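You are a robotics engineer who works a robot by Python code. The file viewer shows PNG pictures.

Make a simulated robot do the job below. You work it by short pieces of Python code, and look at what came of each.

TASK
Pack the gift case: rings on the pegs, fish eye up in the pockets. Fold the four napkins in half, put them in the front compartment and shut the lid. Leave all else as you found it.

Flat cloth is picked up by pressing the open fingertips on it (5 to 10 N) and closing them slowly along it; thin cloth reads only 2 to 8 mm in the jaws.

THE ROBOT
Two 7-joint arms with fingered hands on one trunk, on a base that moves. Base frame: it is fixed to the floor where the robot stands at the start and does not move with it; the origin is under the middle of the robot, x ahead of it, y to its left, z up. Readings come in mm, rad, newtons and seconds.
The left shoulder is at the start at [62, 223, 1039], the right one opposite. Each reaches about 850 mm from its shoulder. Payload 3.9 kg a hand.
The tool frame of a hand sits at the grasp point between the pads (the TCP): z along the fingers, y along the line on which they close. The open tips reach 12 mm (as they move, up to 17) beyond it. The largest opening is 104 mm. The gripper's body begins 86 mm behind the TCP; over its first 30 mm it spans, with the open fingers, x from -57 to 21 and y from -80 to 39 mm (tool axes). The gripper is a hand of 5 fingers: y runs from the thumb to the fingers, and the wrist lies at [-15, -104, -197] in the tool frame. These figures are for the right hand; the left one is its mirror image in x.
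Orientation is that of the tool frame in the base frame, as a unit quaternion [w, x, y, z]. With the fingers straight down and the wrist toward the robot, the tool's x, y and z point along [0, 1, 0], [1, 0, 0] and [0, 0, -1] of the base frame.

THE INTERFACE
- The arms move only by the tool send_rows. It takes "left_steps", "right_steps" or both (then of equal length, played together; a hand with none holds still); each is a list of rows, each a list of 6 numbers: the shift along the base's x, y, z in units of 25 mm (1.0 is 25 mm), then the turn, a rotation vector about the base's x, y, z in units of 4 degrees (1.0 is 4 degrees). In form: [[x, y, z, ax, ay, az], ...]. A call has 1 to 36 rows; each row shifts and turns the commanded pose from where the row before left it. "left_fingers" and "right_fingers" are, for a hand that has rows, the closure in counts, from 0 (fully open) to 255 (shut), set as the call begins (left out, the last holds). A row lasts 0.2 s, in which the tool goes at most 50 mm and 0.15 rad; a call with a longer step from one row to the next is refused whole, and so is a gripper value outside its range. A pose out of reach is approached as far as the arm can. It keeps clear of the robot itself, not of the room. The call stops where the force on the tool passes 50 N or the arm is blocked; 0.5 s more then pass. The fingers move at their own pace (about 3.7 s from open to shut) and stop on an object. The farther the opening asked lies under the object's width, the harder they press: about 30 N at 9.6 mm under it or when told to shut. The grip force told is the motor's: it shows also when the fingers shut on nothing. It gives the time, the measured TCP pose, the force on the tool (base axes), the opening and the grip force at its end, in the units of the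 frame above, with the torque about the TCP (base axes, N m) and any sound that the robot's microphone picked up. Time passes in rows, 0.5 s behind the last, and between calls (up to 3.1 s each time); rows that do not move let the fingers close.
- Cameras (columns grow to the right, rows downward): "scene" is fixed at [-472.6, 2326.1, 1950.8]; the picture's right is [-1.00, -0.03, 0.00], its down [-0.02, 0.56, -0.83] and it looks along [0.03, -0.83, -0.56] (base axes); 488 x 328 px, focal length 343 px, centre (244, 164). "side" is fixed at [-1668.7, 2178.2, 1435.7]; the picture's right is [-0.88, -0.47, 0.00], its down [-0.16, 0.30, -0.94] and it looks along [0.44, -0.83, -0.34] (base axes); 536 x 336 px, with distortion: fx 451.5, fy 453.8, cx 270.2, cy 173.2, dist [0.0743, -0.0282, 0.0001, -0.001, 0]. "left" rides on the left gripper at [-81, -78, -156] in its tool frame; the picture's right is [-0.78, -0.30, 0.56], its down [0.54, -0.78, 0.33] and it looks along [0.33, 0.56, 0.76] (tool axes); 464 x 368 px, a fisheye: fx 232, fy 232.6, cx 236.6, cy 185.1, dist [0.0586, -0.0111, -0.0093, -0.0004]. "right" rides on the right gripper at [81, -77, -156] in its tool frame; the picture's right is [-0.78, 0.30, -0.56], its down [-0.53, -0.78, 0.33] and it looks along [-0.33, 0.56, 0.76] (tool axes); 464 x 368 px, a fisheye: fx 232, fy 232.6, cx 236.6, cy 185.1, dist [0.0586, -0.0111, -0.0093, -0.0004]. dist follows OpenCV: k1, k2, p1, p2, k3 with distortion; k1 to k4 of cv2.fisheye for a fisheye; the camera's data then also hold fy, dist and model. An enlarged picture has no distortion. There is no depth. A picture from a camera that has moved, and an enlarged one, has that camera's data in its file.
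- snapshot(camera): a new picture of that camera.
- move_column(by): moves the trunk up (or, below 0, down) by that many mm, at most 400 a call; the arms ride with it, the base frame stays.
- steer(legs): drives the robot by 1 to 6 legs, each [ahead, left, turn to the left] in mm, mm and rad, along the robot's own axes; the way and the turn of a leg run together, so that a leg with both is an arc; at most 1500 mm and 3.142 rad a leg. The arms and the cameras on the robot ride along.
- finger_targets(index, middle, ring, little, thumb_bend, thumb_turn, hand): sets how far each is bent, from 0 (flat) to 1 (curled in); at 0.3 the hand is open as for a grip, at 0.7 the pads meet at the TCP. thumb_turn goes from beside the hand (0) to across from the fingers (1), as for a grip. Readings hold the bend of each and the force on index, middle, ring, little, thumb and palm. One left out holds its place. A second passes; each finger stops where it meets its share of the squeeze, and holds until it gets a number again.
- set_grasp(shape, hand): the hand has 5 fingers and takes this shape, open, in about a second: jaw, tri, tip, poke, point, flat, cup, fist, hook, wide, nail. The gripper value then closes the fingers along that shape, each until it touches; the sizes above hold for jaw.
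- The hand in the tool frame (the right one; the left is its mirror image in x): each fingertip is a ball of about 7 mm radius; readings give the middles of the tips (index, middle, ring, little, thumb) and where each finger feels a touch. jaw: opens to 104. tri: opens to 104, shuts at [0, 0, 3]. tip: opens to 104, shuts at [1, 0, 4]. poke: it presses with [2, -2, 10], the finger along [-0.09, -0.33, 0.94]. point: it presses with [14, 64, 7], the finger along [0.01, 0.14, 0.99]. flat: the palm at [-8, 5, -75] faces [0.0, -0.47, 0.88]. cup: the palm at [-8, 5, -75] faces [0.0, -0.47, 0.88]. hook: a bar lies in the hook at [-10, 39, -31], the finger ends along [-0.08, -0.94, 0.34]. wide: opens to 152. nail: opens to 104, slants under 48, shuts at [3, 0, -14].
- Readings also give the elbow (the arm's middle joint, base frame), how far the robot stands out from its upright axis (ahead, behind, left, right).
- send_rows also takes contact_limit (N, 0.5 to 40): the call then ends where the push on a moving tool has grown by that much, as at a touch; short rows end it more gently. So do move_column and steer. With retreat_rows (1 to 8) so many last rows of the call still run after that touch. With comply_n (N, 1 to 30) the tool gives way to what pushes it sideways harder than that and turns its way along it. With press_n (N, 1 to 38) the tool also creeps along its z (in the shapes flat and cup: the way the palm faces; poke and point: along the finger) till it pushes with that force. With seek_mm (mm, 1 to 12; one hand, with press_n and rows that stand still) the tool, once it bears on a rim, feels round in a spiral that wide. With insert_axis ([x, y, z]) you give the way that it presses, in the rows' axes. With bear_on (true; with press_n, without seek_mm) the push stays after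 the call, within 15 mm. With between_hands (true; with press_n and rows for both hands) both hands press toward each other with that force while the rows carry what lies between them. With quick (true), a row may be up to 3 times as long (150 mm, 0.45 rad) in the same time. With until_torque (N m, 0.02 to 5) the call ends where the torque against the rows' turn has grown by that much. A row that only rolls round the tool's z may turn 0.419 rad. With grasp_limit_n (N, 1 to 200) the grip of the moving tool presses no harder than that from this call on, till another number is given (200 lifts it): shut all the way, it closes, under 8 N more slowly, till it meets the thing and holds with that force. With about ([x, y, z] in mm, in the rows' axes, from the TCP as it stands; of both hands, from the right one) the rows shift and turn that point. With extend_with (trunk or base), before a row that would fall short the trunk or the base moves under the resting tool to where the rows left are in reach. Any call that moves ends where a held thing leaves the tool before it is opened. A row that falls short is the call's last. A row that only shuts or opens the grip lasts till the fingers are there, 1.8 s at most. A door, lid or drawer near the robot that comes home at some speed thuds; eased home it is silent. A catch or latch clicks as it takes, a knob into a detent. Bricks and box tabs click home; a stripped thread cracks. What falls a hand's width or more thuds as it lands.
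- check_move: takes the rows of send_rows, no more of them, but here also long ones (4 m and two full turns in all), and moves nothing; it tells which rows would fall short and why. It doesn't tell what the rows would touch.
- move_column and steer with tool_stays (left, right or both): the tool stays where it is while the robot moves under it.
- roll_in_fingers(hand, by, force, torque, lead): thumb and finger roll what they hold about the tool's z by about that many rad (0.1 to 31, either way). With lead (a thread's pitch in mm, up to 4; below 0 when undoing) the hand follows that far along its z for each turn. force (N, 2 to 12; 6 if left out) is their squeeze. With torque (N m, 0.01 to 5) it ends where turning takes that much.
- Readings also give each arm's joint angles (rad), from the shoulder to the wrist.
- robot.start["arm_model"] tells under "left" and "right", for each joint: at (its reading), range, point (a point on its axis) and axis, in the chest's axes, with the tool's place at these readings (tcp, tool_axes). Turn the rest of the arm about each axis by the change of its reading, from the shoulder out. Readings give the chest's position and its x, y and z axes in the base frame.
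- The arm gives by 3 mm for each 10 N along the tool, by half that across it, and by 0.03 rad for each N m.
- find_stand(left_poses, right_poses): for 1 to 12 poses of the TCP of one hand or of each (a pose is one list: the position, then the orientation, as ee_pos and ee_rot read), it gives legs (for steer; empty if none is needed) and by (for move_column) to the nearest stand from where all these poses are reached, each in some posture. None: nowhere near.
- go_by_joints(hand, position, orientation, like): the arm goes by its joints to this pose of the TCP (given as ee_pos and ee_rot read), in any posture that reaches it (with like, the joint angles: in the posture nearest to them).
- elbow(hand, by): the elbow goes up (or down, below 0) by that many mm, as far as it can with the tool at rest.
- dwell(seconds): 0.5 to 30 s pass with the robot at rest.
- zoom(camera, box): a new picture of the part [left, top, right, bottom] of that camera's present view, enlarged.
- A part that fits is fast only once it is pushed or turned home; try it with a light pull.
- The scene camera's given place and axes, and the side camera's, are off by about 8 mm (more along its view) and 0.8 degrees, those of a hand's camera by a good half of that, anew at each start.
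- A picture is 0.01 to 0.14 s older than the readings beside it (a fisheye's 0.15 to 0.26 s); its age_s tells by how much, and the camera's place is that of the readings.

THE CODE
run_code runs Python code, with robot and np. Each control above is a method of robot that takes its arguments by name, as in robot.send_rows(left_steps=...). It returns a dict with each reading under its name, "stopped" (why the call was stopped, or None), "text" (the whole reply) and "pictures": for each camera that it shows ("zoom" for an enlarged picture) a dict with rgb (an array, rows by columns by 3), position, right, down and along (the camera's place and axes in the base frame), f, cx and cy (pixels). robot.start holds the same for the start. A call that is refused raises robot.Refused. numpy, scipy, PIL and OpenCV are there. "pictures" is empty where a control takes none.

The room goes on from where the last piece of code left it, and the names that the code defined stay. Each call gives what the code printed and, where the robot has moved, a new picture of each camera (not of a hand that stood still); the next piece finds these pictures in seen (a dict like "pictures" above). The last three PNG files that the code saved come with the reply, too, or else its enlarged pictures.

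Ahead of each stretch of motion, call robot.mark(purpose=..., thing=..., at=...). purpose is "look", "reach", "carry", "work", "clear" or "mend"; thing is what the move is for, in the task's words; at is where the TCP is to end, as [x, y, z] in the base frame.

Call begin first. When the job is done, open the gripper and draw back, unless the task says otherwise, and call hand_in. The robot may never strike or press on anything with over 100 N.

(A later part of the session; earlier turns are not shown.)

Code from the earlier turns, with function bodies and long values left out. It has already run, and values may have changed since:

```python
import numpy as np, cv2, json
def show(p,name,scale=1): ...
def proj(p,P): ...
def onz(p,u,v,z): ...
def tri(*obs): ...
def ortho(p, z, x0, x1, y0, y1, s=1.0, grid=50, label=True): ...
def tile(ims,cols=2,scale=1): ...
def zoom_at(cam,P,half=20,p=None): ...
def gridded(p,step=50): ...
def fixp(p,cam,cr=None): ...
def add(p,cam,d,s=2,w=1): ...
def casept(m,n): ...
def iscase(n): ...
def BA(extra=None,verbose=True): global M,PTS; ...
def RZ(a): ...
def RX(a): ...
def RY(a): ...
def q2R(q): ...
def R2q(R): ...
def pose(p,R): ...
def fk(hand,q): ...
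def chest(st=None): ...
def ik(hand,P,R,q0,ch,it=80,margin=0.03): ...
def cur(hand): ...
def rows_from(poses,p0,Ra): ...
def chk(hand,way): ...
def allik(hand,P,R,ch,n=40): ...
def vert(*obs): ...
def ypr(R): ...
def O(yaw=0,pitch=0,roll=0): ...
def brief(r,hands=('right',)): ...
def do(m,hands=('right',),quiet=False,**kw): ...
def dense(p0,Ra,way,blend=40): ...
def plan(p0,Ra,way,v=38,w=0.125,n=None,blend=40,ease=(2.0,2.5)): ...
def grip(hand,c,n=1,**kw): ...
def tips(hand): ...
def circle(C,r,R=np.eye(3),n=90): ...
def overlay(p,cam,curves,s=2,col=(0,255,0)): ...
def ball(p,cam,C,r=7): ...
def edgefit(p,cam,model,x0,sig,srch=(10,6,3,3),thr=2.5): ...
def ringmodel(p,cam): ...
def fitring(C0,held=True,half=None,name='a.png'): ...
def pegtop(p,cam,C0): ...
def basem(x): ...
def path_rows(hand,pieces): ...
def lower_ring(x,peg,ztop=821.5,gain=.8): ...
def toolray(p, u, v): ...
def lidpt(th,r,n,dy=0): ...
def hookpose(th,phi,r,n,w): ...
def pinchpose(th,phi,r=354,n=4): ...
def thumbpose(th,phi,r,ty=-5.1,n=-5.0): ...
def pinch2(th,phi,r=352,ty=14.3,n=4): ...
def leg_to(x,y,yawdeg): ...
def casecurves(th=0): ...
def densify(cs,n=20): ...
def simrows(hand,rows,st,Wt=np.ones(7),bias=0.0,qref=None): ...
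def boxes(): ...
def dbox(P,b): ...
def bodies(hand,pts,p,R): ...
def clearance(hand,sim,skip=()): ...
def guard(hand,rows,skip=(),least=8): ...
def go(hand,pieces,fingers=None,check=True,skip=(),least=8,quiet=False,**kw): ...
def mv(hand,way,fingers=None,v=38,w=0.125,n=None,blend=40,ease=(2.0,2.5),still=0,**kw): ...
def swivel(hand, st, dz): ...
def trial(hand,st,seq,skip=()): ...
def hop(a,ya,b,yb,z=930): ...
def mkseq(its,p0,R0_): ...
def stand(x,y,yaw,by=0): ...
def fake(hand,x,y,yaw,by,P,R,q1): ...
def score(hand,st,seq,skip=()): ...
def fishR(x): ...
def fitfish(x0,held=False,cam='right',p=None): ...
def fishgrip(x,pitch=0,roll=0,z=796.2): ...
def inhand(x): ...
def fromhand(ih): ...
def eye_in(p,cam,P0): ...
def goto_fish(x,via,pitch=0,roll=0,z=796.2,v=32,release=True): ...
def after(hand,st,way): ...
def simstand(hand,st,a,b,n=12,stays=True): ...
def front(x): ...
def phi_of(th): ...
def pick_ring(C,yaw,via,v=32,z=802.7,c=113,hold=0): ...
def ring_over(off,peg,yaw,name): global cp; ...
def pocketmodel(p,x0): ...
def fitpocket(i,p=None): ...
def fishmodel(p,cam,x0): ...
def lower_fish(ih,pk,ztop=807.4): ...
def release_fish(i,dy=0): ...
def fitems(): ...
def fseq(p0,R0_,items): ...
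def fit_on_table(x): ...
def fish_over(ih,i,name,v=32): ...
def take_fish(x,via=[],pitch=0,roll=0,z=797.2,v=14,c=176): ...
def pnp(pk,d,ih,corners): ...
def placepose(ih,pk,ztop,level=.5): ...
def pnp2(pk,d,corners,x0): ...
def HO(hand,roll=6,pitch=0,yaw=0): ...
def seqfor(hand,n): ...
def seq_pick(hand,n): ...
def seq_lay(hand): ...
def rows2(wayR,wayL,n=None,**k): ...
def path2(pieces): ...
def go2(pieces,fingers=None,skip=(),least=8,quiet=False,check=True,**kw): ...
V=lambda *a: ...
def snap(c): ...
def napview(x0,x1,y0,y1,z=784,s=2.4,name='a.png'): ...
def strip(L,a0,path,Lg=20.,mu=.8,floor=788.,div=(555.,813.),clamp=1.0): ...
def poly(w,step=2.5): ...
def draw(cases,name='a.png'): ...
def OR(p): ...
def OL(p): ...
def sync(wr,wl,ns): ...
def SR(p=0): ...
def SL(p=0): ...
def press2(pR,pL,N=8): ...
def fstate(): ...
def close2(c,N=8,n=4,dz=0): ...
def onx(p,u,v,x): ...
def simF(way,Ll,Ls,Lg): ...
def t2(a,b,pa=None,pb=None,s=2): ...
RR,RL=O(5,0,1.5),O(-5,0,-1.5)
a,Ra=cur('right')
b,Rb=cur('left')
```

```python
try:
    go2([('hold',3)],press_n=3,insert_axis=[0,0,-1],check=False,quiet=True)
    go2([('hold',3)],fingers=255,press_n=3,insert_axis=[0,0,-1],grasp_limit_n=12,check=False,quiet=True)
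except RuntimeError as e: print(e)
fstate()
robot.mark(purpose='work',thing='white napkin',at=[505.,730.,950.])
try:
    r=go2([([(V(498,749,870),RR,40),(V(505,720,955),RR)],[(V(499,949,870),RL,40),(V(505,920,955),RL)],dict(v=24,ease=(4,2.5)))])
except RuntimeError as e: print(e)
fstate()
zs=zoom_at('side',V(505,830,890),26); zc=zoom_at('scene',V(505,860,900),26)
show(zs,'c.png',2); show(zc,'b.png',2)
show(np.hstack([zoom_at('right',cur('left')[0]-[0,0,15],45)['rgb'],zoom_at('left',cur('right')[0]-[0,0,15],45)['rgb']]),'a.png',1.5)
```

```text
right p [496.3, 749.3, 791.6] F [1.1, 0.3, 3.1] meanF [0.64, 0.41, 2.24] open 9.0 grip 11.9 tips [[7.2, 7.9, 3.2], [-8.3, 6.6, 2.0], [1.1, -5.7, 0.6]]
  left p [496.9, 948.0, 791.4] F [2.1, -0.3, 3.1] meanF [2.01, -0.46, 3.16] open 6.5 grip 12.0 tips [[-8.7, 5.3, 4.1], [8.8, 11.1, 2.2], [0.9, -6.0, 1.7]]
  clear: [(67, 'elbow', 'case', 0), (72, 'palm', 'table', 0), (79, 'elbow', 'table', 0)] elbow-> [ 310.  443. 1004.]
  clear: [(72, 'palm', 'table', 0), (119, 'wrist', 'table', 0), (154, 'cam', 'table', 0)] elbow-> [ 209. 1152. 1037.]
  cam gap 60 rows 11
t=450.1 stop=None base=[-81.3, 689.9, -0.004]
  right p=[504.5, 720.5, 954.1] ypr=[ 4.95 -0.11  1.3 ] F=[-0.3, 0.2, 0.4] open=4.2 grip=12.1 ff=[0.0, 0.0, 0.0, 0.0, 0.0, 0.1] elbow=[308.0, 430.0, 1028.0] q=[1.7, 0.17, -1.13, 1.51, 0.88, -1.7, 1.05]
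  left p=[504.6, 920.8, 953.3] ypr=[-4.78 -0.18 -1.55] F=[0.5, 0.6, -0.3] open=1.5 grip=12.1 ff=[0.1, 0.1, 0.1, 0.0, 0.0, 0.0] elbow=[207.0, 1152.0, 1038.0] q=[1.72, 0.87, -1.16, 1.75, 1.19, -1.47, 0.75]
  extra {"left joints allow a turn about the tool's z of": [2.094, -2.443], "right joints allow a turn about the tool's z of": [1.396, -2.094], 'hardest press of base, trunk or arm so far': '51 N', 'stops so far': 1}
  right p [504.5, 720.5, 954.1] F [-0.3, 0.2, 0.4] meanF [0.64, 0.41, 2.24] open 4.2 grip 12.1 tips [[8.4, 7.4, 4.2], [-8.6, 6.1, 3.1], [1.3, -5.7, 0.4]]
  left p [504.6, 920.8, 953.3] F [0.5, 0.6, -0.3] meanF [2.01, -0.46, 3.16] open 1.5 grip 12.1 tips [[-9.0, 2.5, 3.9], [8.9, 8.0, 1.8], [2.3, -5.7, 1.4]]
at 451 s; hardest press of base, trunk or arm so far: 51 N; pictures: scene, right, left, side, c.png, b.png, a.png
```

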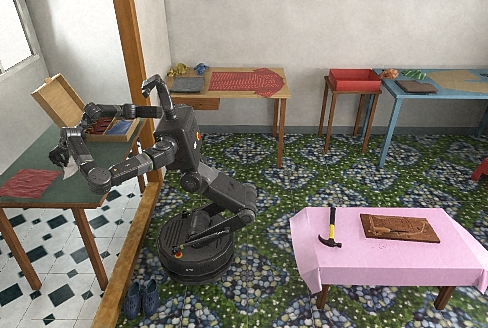

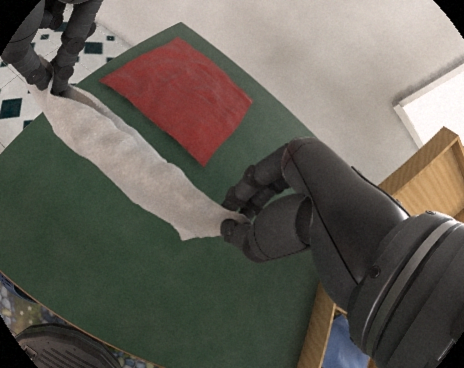

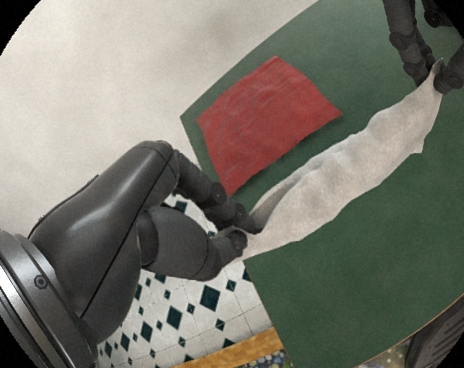

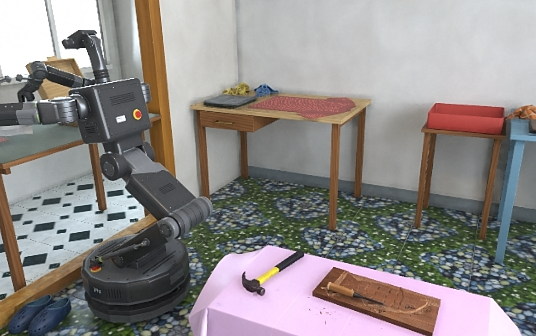

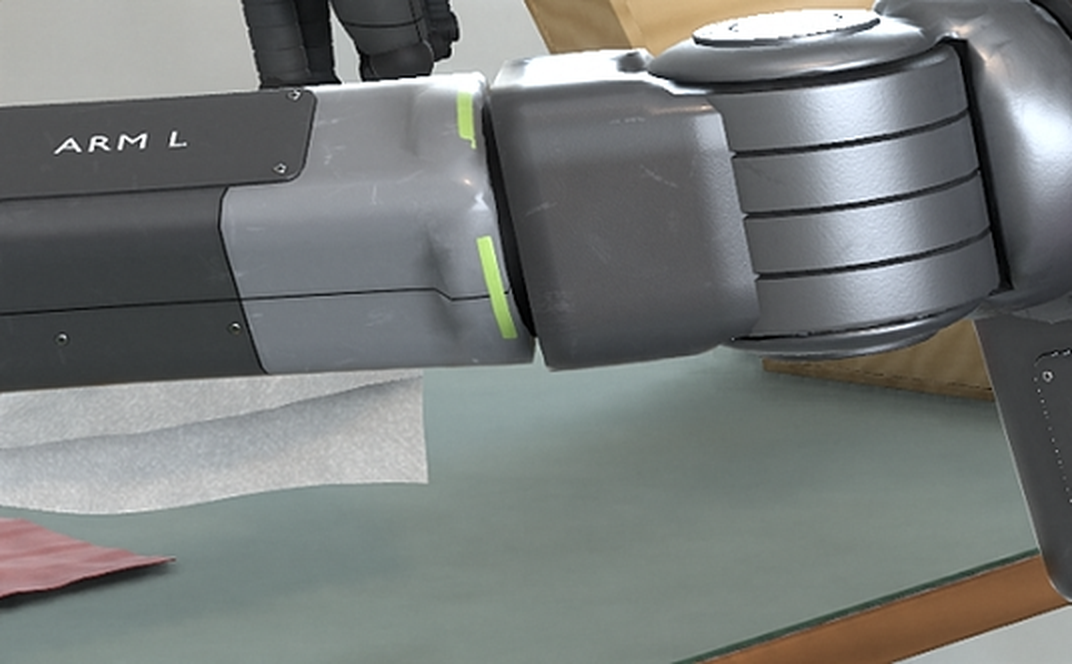

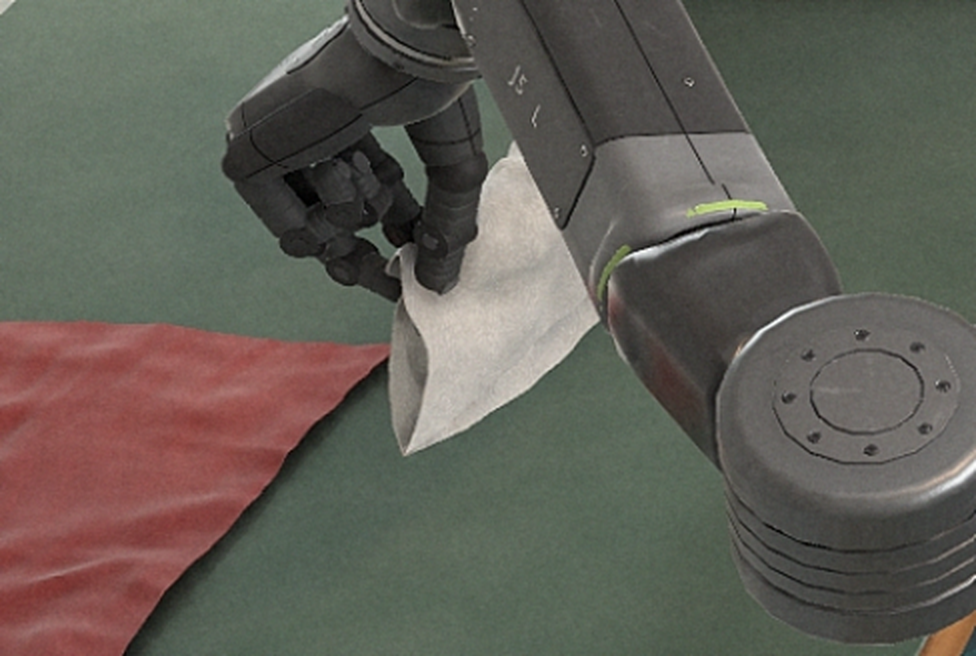

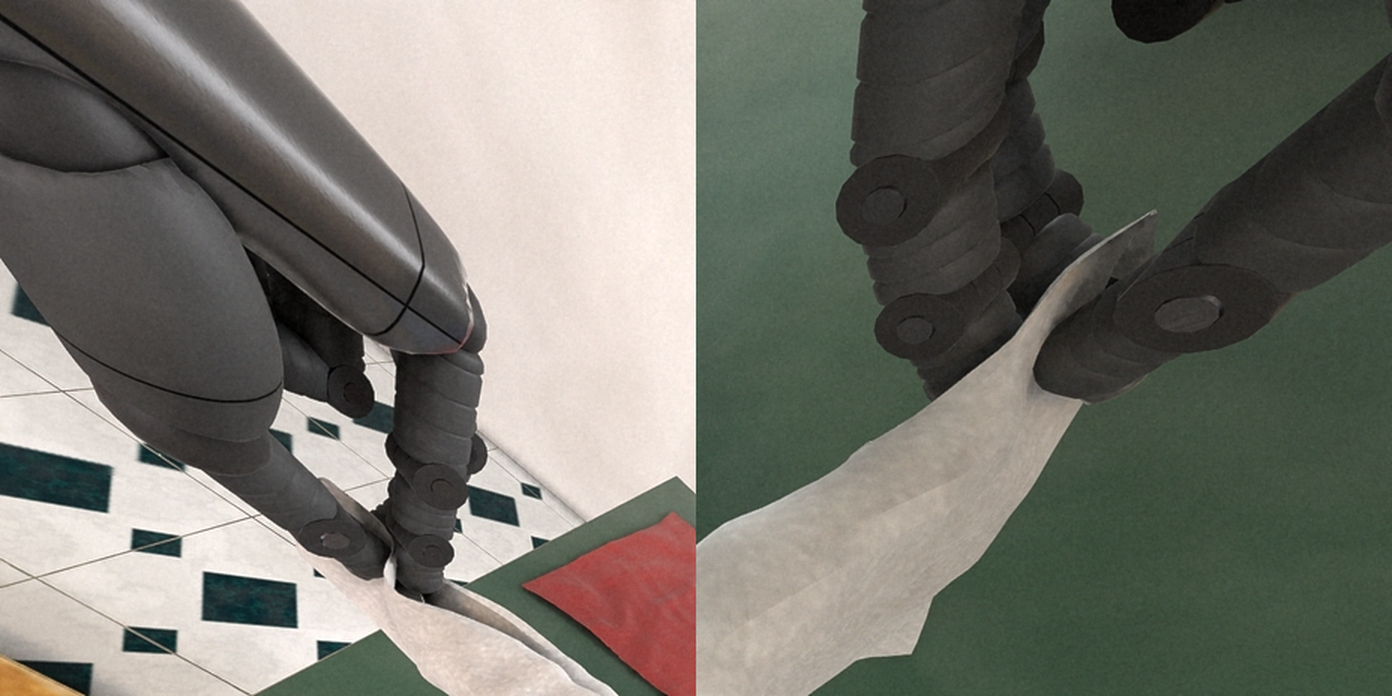

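```python
robot.mark(purpose='carry',thing='white napkin',at=[485.,140.,818.])
RR,RL=O(5,0,2),O(-7,0,-2)
try:
    r=go2([([(V(470,600,1005),RR)],[(V(468,796,965),RL)],dict(v=32,ease=(2,2.5)))],quiet=True)
    r=do('steer',hands=('right','left'),legs=[leg_to(-115,385,0)])
except RuntimeError as e: print(e)
a=cur('right')[0]; b=cur('left')[0]; c=(a+b)/2-[0,0,80]
zs=zoom_at('side',c,26); zc=zoom_at('scene',c,26)
show(zs,'c.png',2); show(zc,'b.png',2)
pl=snap('left'); pr=snap('right')
show(np.hstack([ortho(fixp(pl,'left'),830.6,360,600,60,420,2,20),ortho(fixp(pr,'right'),830.6,360,600,60,420,2,20)]),'a.png')
```

```text
clear: [(142, 'elbow', 'case', 0), (154, 'upper', 'case', 0), (164, 'fore', 'case', 0)] elbow-> [ 282.  330. 1036.]
  clear: [(220, 'elbow', 'table', 6), (232, 'palm', 'table', 0), (232, 'upper', 'table', 6)] elbow-> [ 260. 1091. 1050.]
  cam gap 60 rows 7
t=456.0 stop=None base=[-116.5, 379.3, -0.003]
  right p=[435.8, 290.8, 1004.1] ypr=[4.94 0.02 2.35] F=[-0.3, 0.3, 0.2] open=4.2 grip=11.9 ff=[0.0, 0.0, 0.0, 0.1, 0.0, 0.1] elbow=[242.0, 15.0, 1047.0] q=[1.75, 0.51, -1.03, 1.78, 1.09, -1.77, 1.0]
  left p=[434.1, 487.0, 964.6] ypr=[-7.22 -0.06 -1.63] F=[0.1, 0.6, 0.3] open=1.5 grip=12.1 ff=[0.0, 0.0, 0.0, 0.0, 0.0, 0.1] elbow=[226.0, 781.0, 1048.0] q=[1.77, 0.62, -1.18, 1.85, 1.13, -1.61, 1.02]
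  extra {'hardest press of base, trunk or arm so far': '51 N', 'stops so far': 1}
at 456 s; hardest press of base, trunk or arm so far: 51 N; pictures: scene, right, left, side, c.png, b.png, a.png
```

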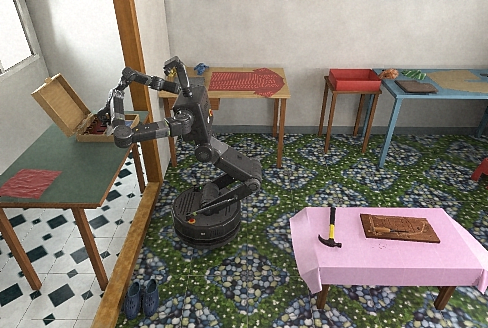

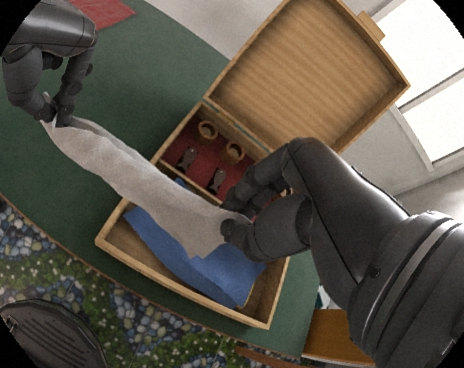

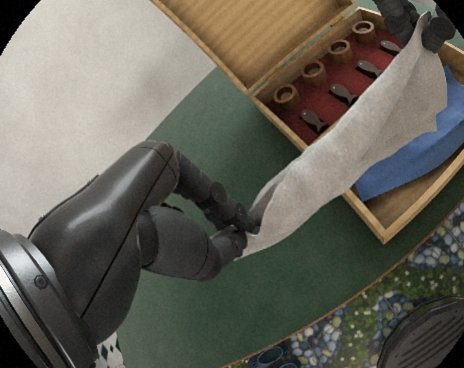

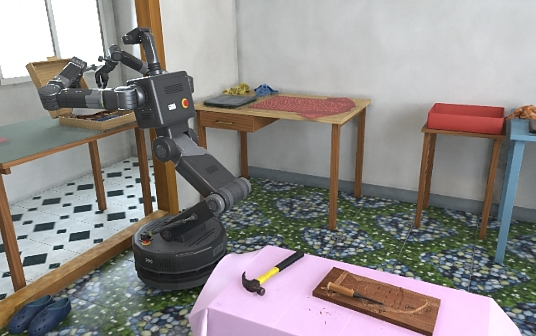

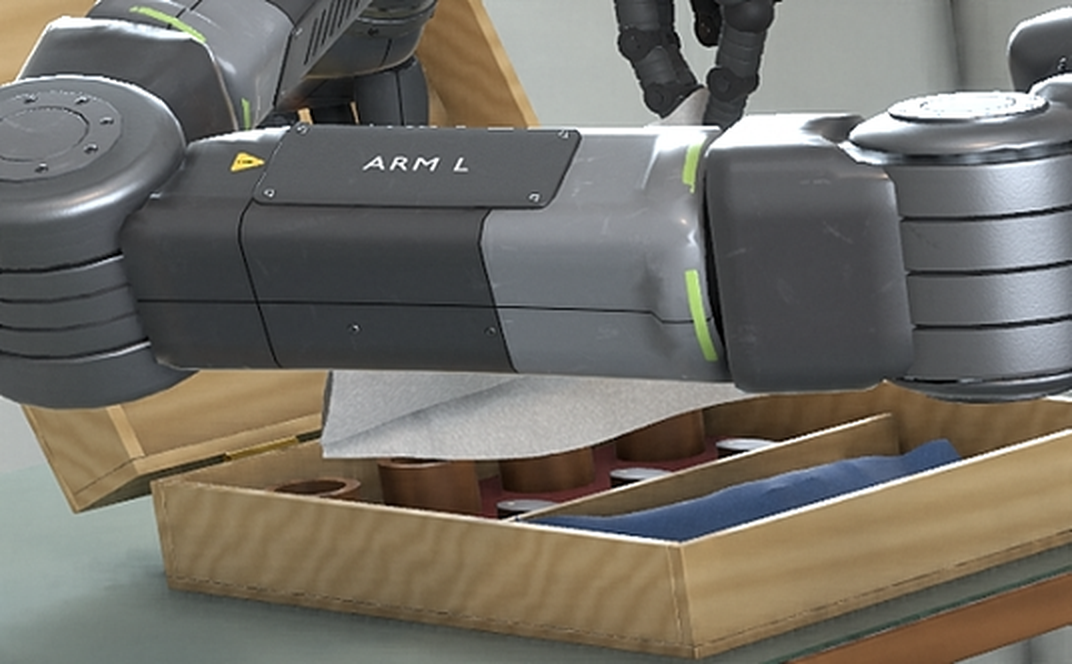

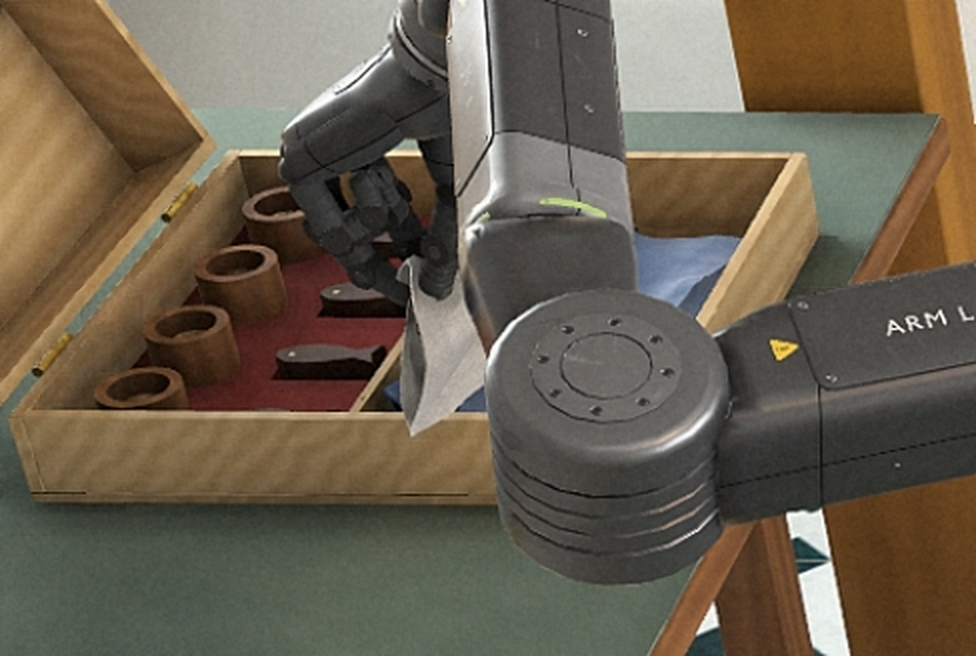

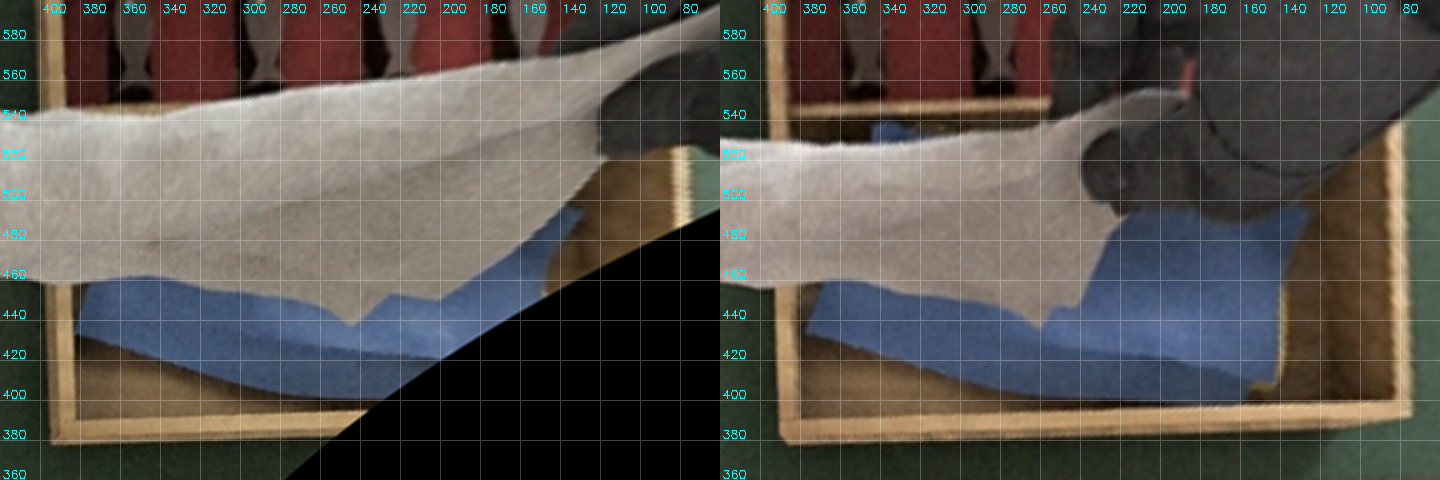

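```python
def t2o(PL,PR,z,pl,pr):
    ql,qr=fixp(pl,'left'),fixp(pr,'right'); return tri((ql,*proj(ql,V(*PL,z))),(qr,*proj(qr,V(*PR,z))))
print('farR',t2o((437,244),(435,260),830.6,pl,pr)); print('nearR',t2o((450,200),(447,241),830.6,pl,pr))
S_,C_=fixp(zs,'side'),fixp(zc,'scene')
print('farL',tri((S_,161,228.5),(C_,206,218)))
for uv in [(325,442),(500,461),(620,437),(720,402),(450,405),(530,378)]: print(uv,onx(S_,uv[0]/2,uv[1]/2,432))
print(a,b)
```

```text
farR (array([422.83, 273.91, 878.56]), [0.4, 0.4])
nearR (array([418.5 , 273.99, 925.78]), [0.2, 0.2])
farL (array([446.96, 520.32, 892.4 ]), [0.2, 0.2])
(325, 442) [432.   529.49 902.07]
(500, 461) [432.   441.22 875.62]
(620, 437) [432.   374.28 872.84]
(720, 402) [432.   315.03 877.19]
(450, 405) [432.   462.96 904.98]
(530, 378) [432.   418.59 908.34]
[ 435.8  290.8 1004.1] [434.1 487.  964.6]
at 456 s; hardest press of base, trunk or arm so far: 51 N; pictures: none, as the robot has not moved
```

```python
try:
    r=go2([([(V(430,132,995),RR,40),(V(425,128,945),RR)],[(V(412,328,955),RL,40),(V(405,323,905),RL)],dict(v=28,ease=(3,3)))]+
          sync([(V(419,128,932),RR),(V(431,128,923),RR),(V(461,128,914),RR)],[(V(399,323,892),RL),(V(410,323,883),RL),(V(434,323,872),RL)],[3,2,5]))
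except RuntimeError as e: print(e)
zr=zoom_at('right',V(425,225,810),100); zl=zoom_at('left',V(425,230,810),100)
show(zr,'a.png',2); show(zl,'b.png',2)
```

```text
clear: [(97, 'elbow', 'post', 2), (104, 'fore', 'post', 20), (109, 'upper', 'post', 2)] elbow-> [156. -93. 991.]
  clear: [(99, 'palm', 'case', 20), (147, 'wrist', 'case', 20), (150, 'palm', 'table', 20)] elbow-> [ 275.  650. 1016.]
  cam gap 75 rows 21
t=461.3 stop=None base=[-116.5, 379.2, -0.003]
  right p=[461.0, 128.5, 914.2] ypr=[ 4.94 -0.    1.87] F=[-0.2, 0.5, 0.3] open=4.2 grip=11.9 ff=[0.0, 0.1, 0.0, 0.0, 0.0, 0.0] elbow=[155.0, -91.0, 990.0] q=[1.48, 0.92, -0.95, 1.82, 1.09, -1.48, 0.68]
  left p=[433.9, 323.2, 871.6] ypr=[-7.22 -0.12 -2.04] F=[0.5, 0.0, 0.1] open=1.5 grip=11.4 ff=[0.0, 0.0, 0.0, 0.0, 0.0, 0.1] elbow=[273.0, 652.0, 1015.0] q=[1.67, 0.2, -1.37, 1.66, 0.89, -1.54, 1.28]
  extra {"left joints allow a turn about the tool's z of": [2.443, -1.745], "right joints allow a turn about the tool's z of": [2.793, -2.094], 'hardest press of base, trunk or arm so far': '51 N', 'stops so far': 1}
at 462 s; hardest press of base, trunk or arm so far: 51 N; pictures: scene, right, left, side, a.png, b.png
```

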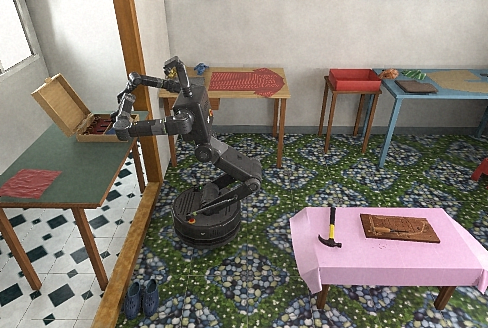

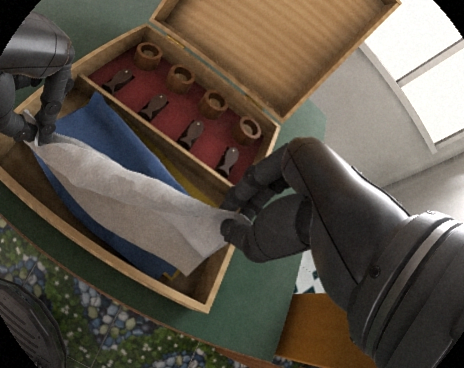

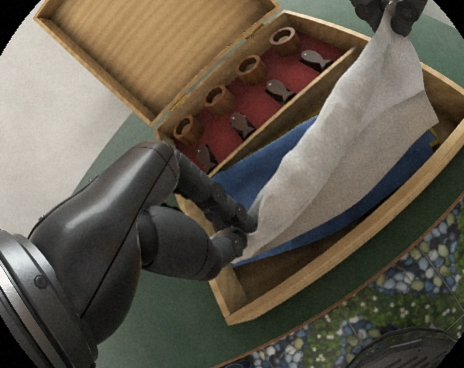

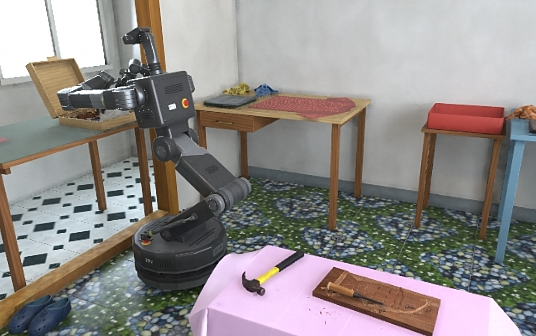

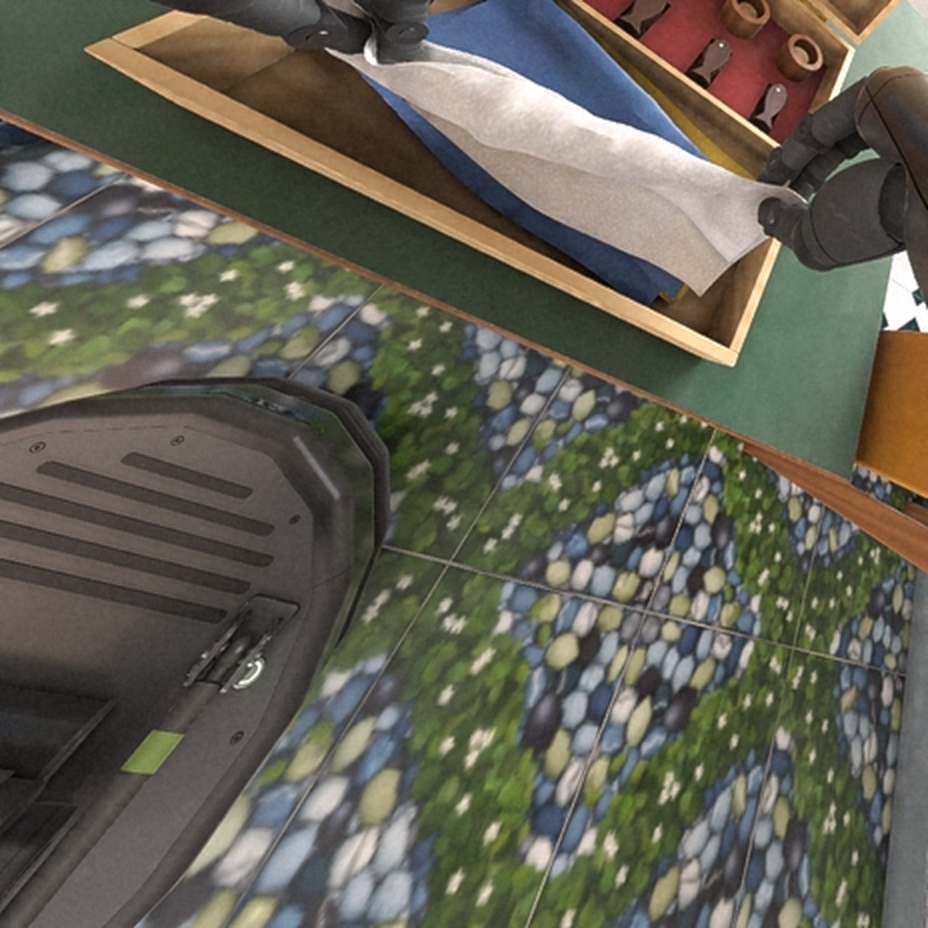

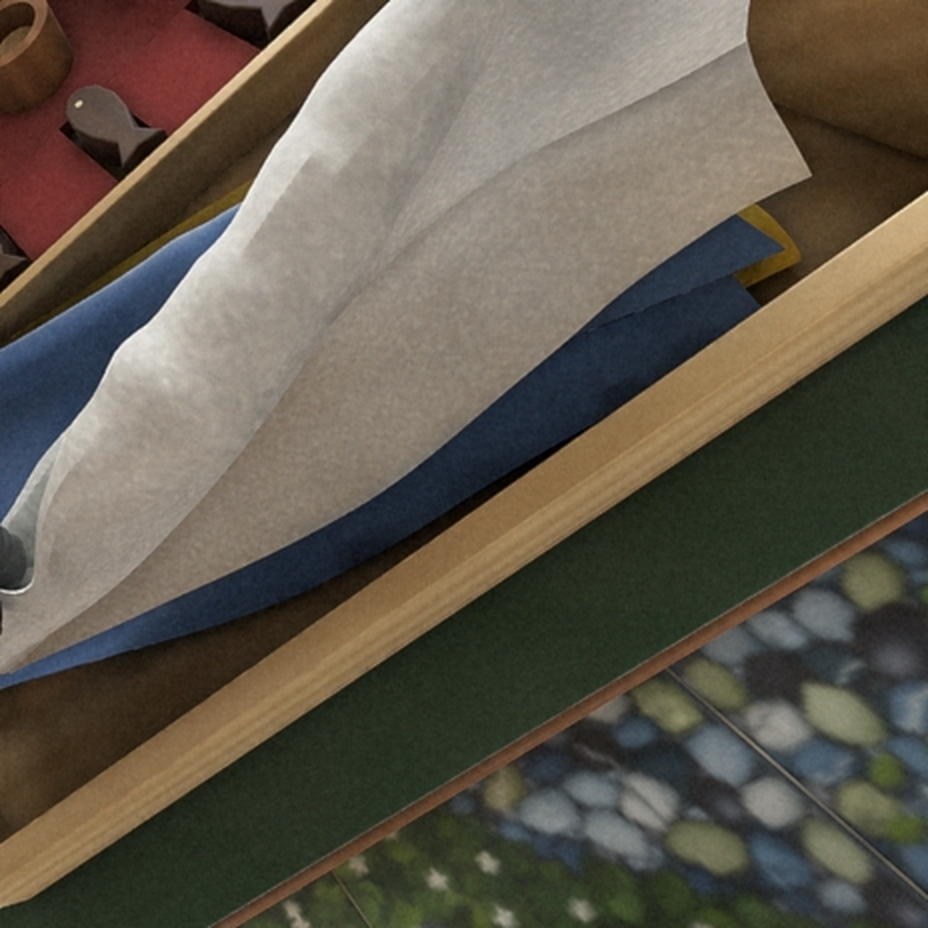

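```python
pl=snap('left'); pr=snap('right')
print('farR',t2((700,296),(811,176))); print('nearR',t2((727,263),(747,40)))
ql=fixp(zl,'left')
for uv in [(600,310),(400,480),(250,562),(100,625),(5,672)]: print(uv,onz(ql,uv[0]/2,uv[1]/2,797))
zs=zoom_at('side',V(430,260,850),22); show(zs,'c.png',2)
show(zoom_at('left',V(440,340,820),50),'a.png',2)
```

```text
farR (array([423.98, 106.88, 799.54]), [0.2, 0.2])
nearR (array([442.98, 113.78, 839.75]), [0.5, 0.5])
(600, 310) [427.09 157.23 797.  ]
(400, 480) [419.98 222.96 797.  ]
(250, 562) [424.89 269.47 797.  ]
(100, 625) [435.58 319.56 797.  ]
(5, 672) [441.28 357.   797.  ]
at 462 s; hardest press of base, trunk or arm so far: 51 N; pictures: c.png, a.png
```

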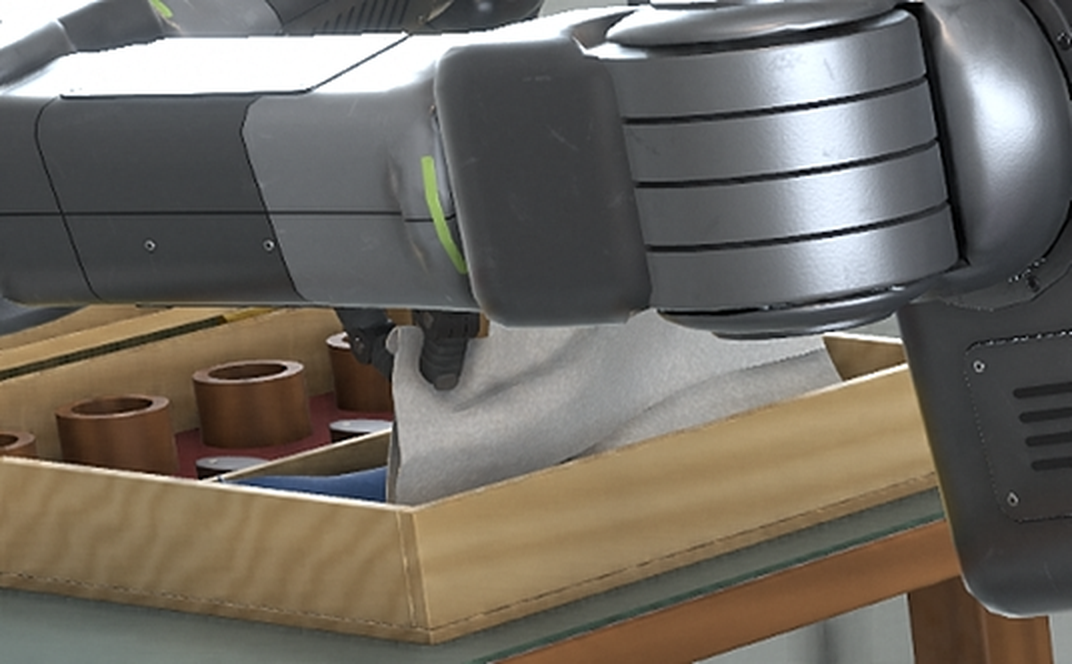

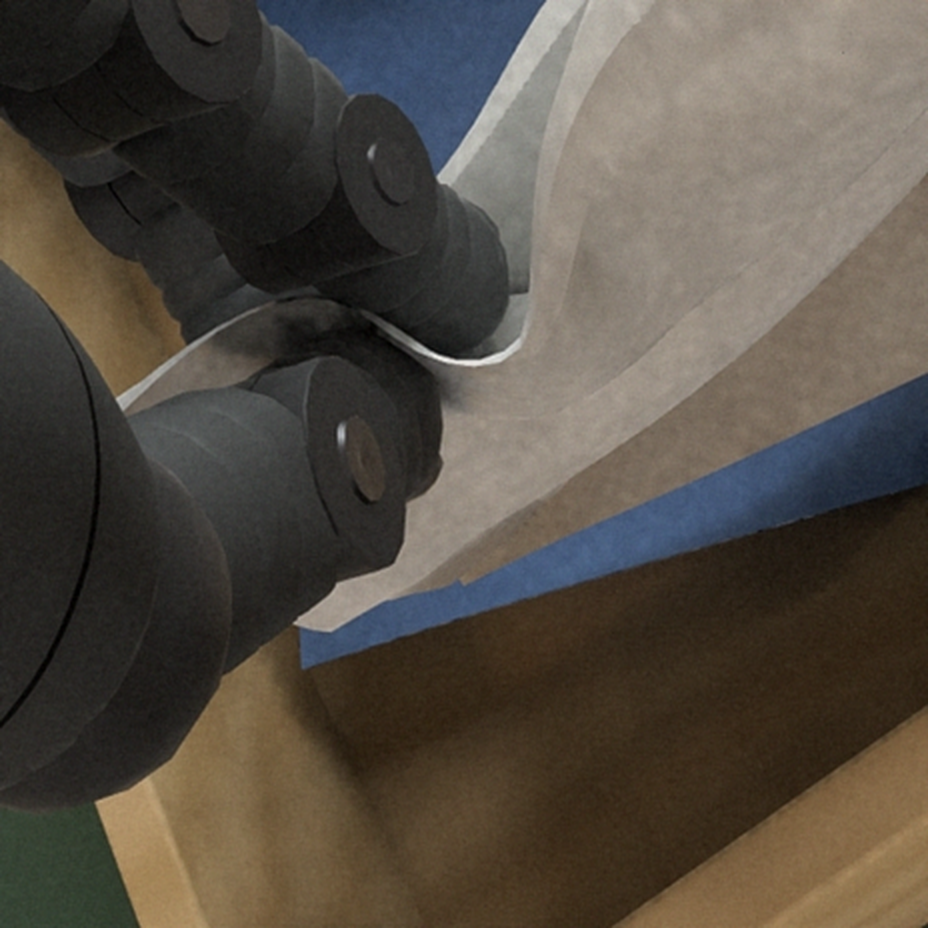

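```python
wr=[(V(443,129,885),RR),(V(446,129,877),RR),(V(467,129,860),O(5,-2,3)),(V(492,129,821),O(5,-10,4.5))]
wl=[(V(420,327,873),RL),(V(423,328,863),RL),(V(455,328,855),O(-7,-2,-3)),(V(483,328,818),O(-7,-10,-4.5))]
try:
    r=go2(sync(wr,wl,[4,1,4,6]))
except RuntimeError as e: print(e)
napview(370,600,70,410,z=799,s=2.2)
show(zoom_at('right',V(460,260,800),90),'b.png',2); show(zoom_at('left',V(460,220,800),100),'c.png',2)
```

```text
clear: [(43, 'palm', 'case', 14), (85, 'fore', 'post', 14), (93, 'palm', 'table', 14)] elbow-> [178. -66. 959.]
  clear: [(40, 'palm', 'case', 14), (90, 'palm', 'table', 14), (101, 'wrist', 'case', 14)] elbow-> [275. 631. 992.]
  cam gap 71 rows 15
t=465.7 stop=None base=[-116.5, 379.2, -0.003]
  right p=[491.6, 129.4, 821.1] ypr=[  5.3  -10.03   4.7 ] F=[0.0, 0.0, 0.6] open=4.2 grip=12.4 ff=[0.0, 0.0, 0.0, 0.1, 0.1, 0.0] elbow=[175.0, -65.0, 962.0] q=[1.39, 0.8, -1.03, 1.54, 1.12, -1.39, 0.57]
  left p=[482.3, 328.2, 817.7] ypr=[-7.04 -9.74 -4.27] F=[0.4, 0.6, 0.4] open=1.5 grip=12.2 ff=[0.1, 0.0, 0.1, 0.1, 0.1, 0.0] elbow=[272.0, 633.0, 991.0] q=[1.6, 0.14, -1.36, 1.32, 1.0, -1.41, 1.06]
  extra {"left joints allow a turn about the tool's z of": [1.571, -1.222], "right joints allow a turn about the tool's z of": [2.094, -1.571], 'hardest press of base, trunk or arm so far': '51 N', 'stops so far': 1}
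at 466 s; hardest press of base, trunk or arm so far: 51 N; pictures: scene, right, left, side, a.png, b.png, c.png
```

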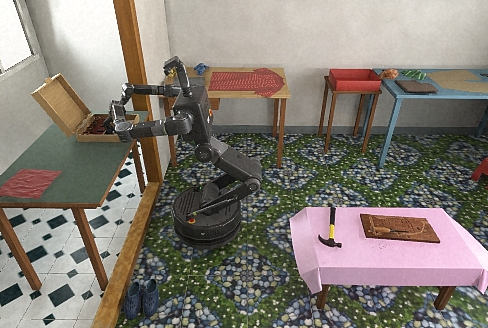

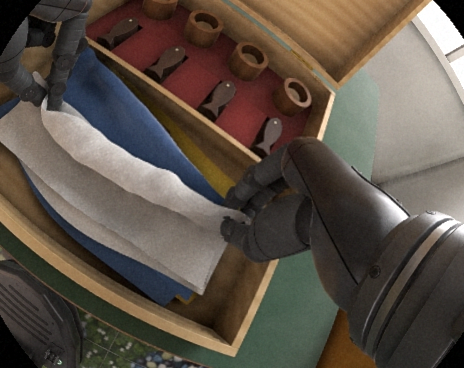

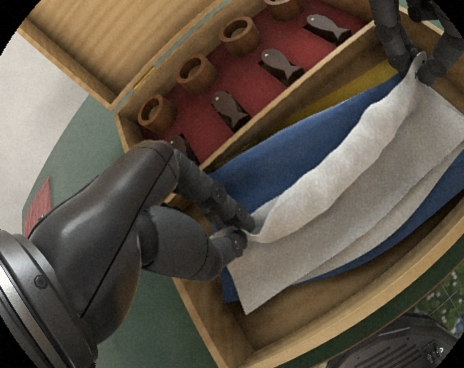

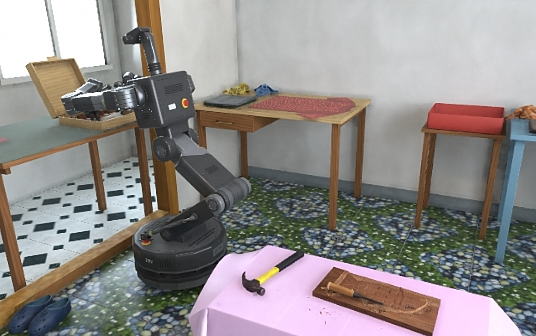

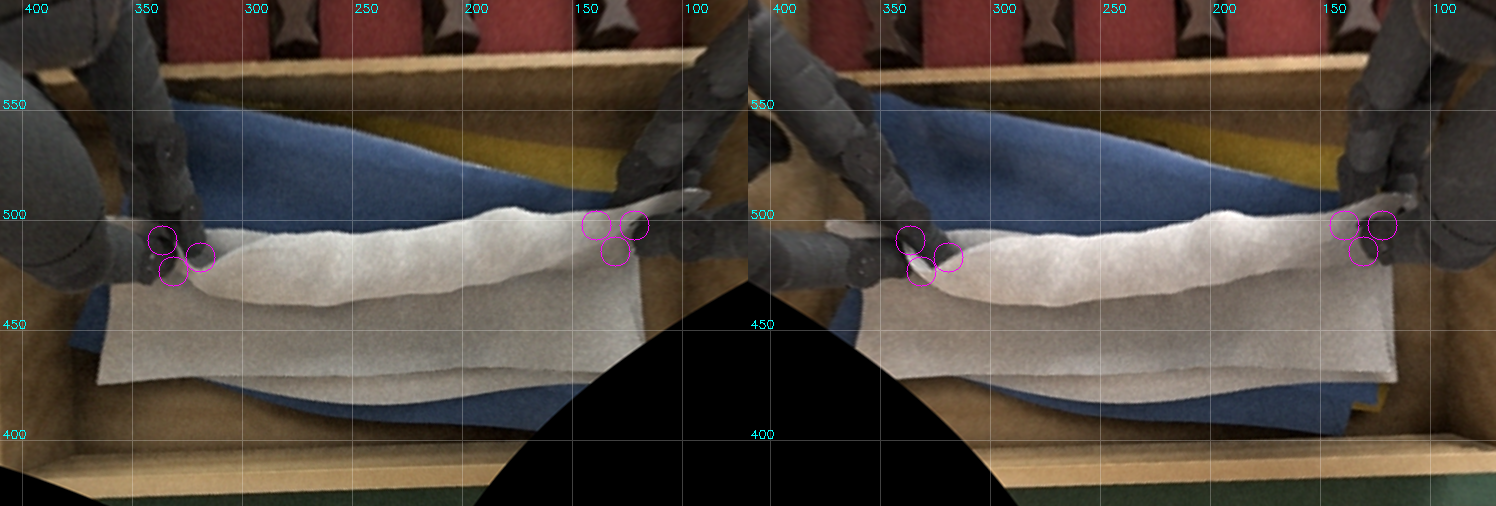

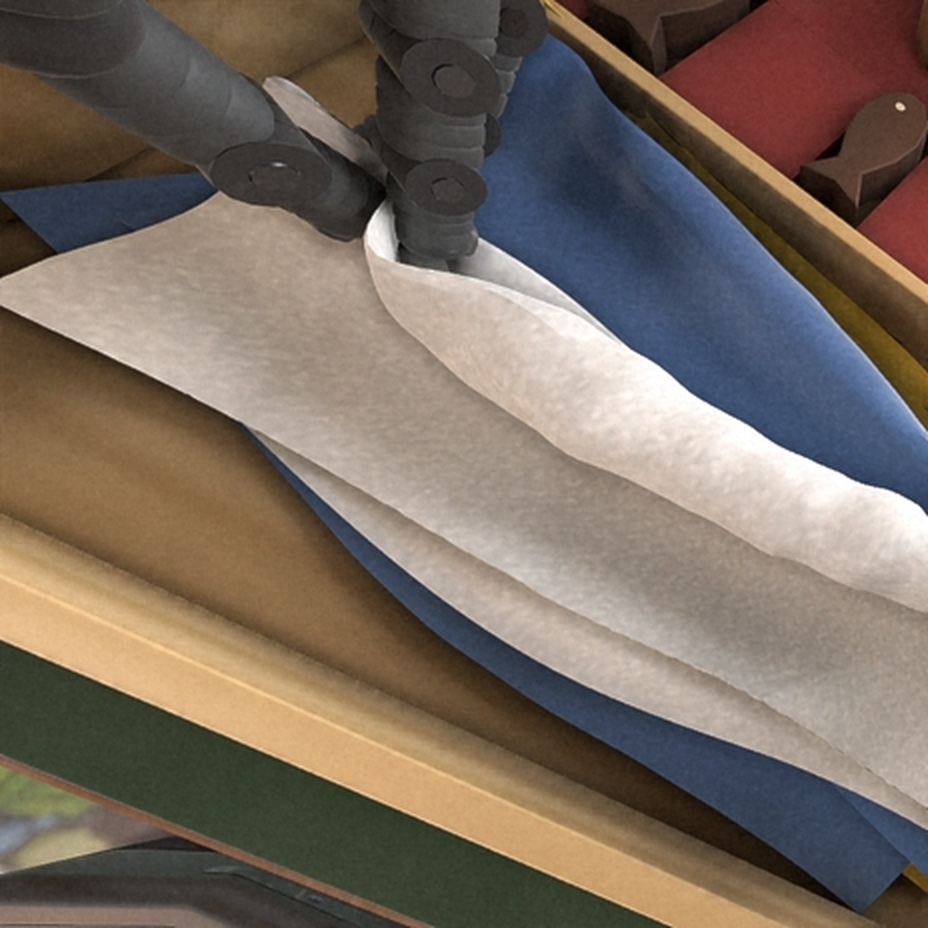

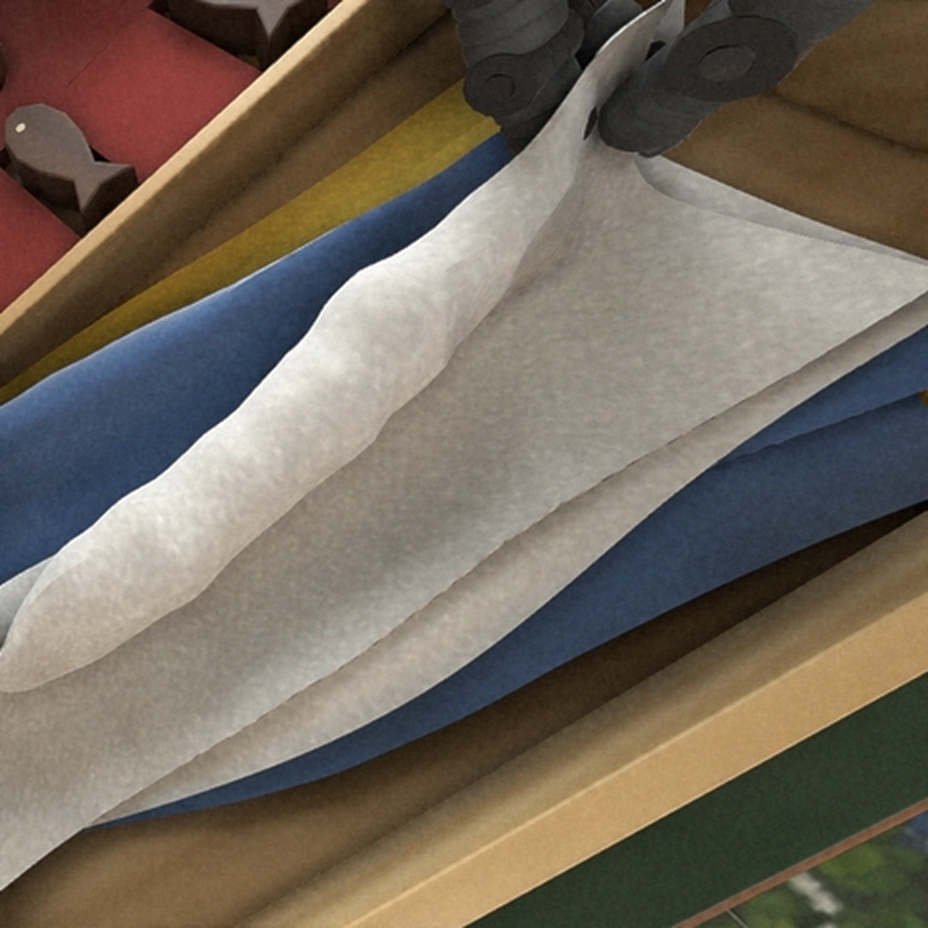

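```python
robot.mark(purpose='clear',thing='white napkin',at=[492.,129.,845.])
try:
    r=go2([('hold',4),([(V(492,131,846),O(5,-2,4.5))],[(V(483,328,844),O(-7,-2,-4.5))],dict(n=4,ease=(2,1.5)))],fingers=198)
except RuntimeError as e: print(e)
napview(370,600,70,410,z=799,s=2.2)
show(np.hstack([zoom_at('right',cur('left')[0]-[0,0,20],45)['rgb'],zoom_at('left',cur('right')[0]-[0,0,20],45)['rgb']]),'b.png',1.5)
```

```text
clear: [(42, 'palm', 'case', 0), (84, 'fore', 'post', 3), (93, 'palm', 'table', 0)] elbow-> [163. -82. 963.]
  clear: [(40, 'palm', 'case', 0), (90, 'palm', 'table', 0), (101, 'wrist', 'case', 0)] elbow-> [274. 647. 998.]
  cam gap 75 rows 8
t=468.4 stop=None base=[-116.5, 379.2, -0.003]
  right p=[491.5, 130.9, 846.4] ypr=[ 4.78 -1.93  4.3 ] F=[0.2, 0.1, 0.4] open=24.0 grip=0.1 ff=[0.1, 0.0, 0.0, 0.0, 0.1, 0.0] elbow=[160.0, -80.0, 964.0] q=[1.38, 0.87, -1.0, 1.68, 1.05, -1.32, 0.64]
  left p=[483.4, 327.9, 844.4] ypr=[-6.91 -2.16 -4.68] F=[0.2, 0.2, -0.2] open=22.8 grip=0.0 ff=[0.0, 0.1, 0.0, 0.1, 0.0, 0.0] elbow=[271.0, 647.0, 998.0] q=[1.62, 0.19, -1.36, 1.45, 0.9, -1.4, 1.14]
  extra {"left joints allow a turn about the tool's z of": [1.92, -1.396], "right joints allow a turn about the tool's z of": [2.443, -1.92], 'hardest press of base, trunk or arm so far': '51 N', 'stops so far': 1}
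at 468 s; hardest press of base, trunk or arm so far: 51 N; pictures: scene, right, left, side, a.png, b.png
```

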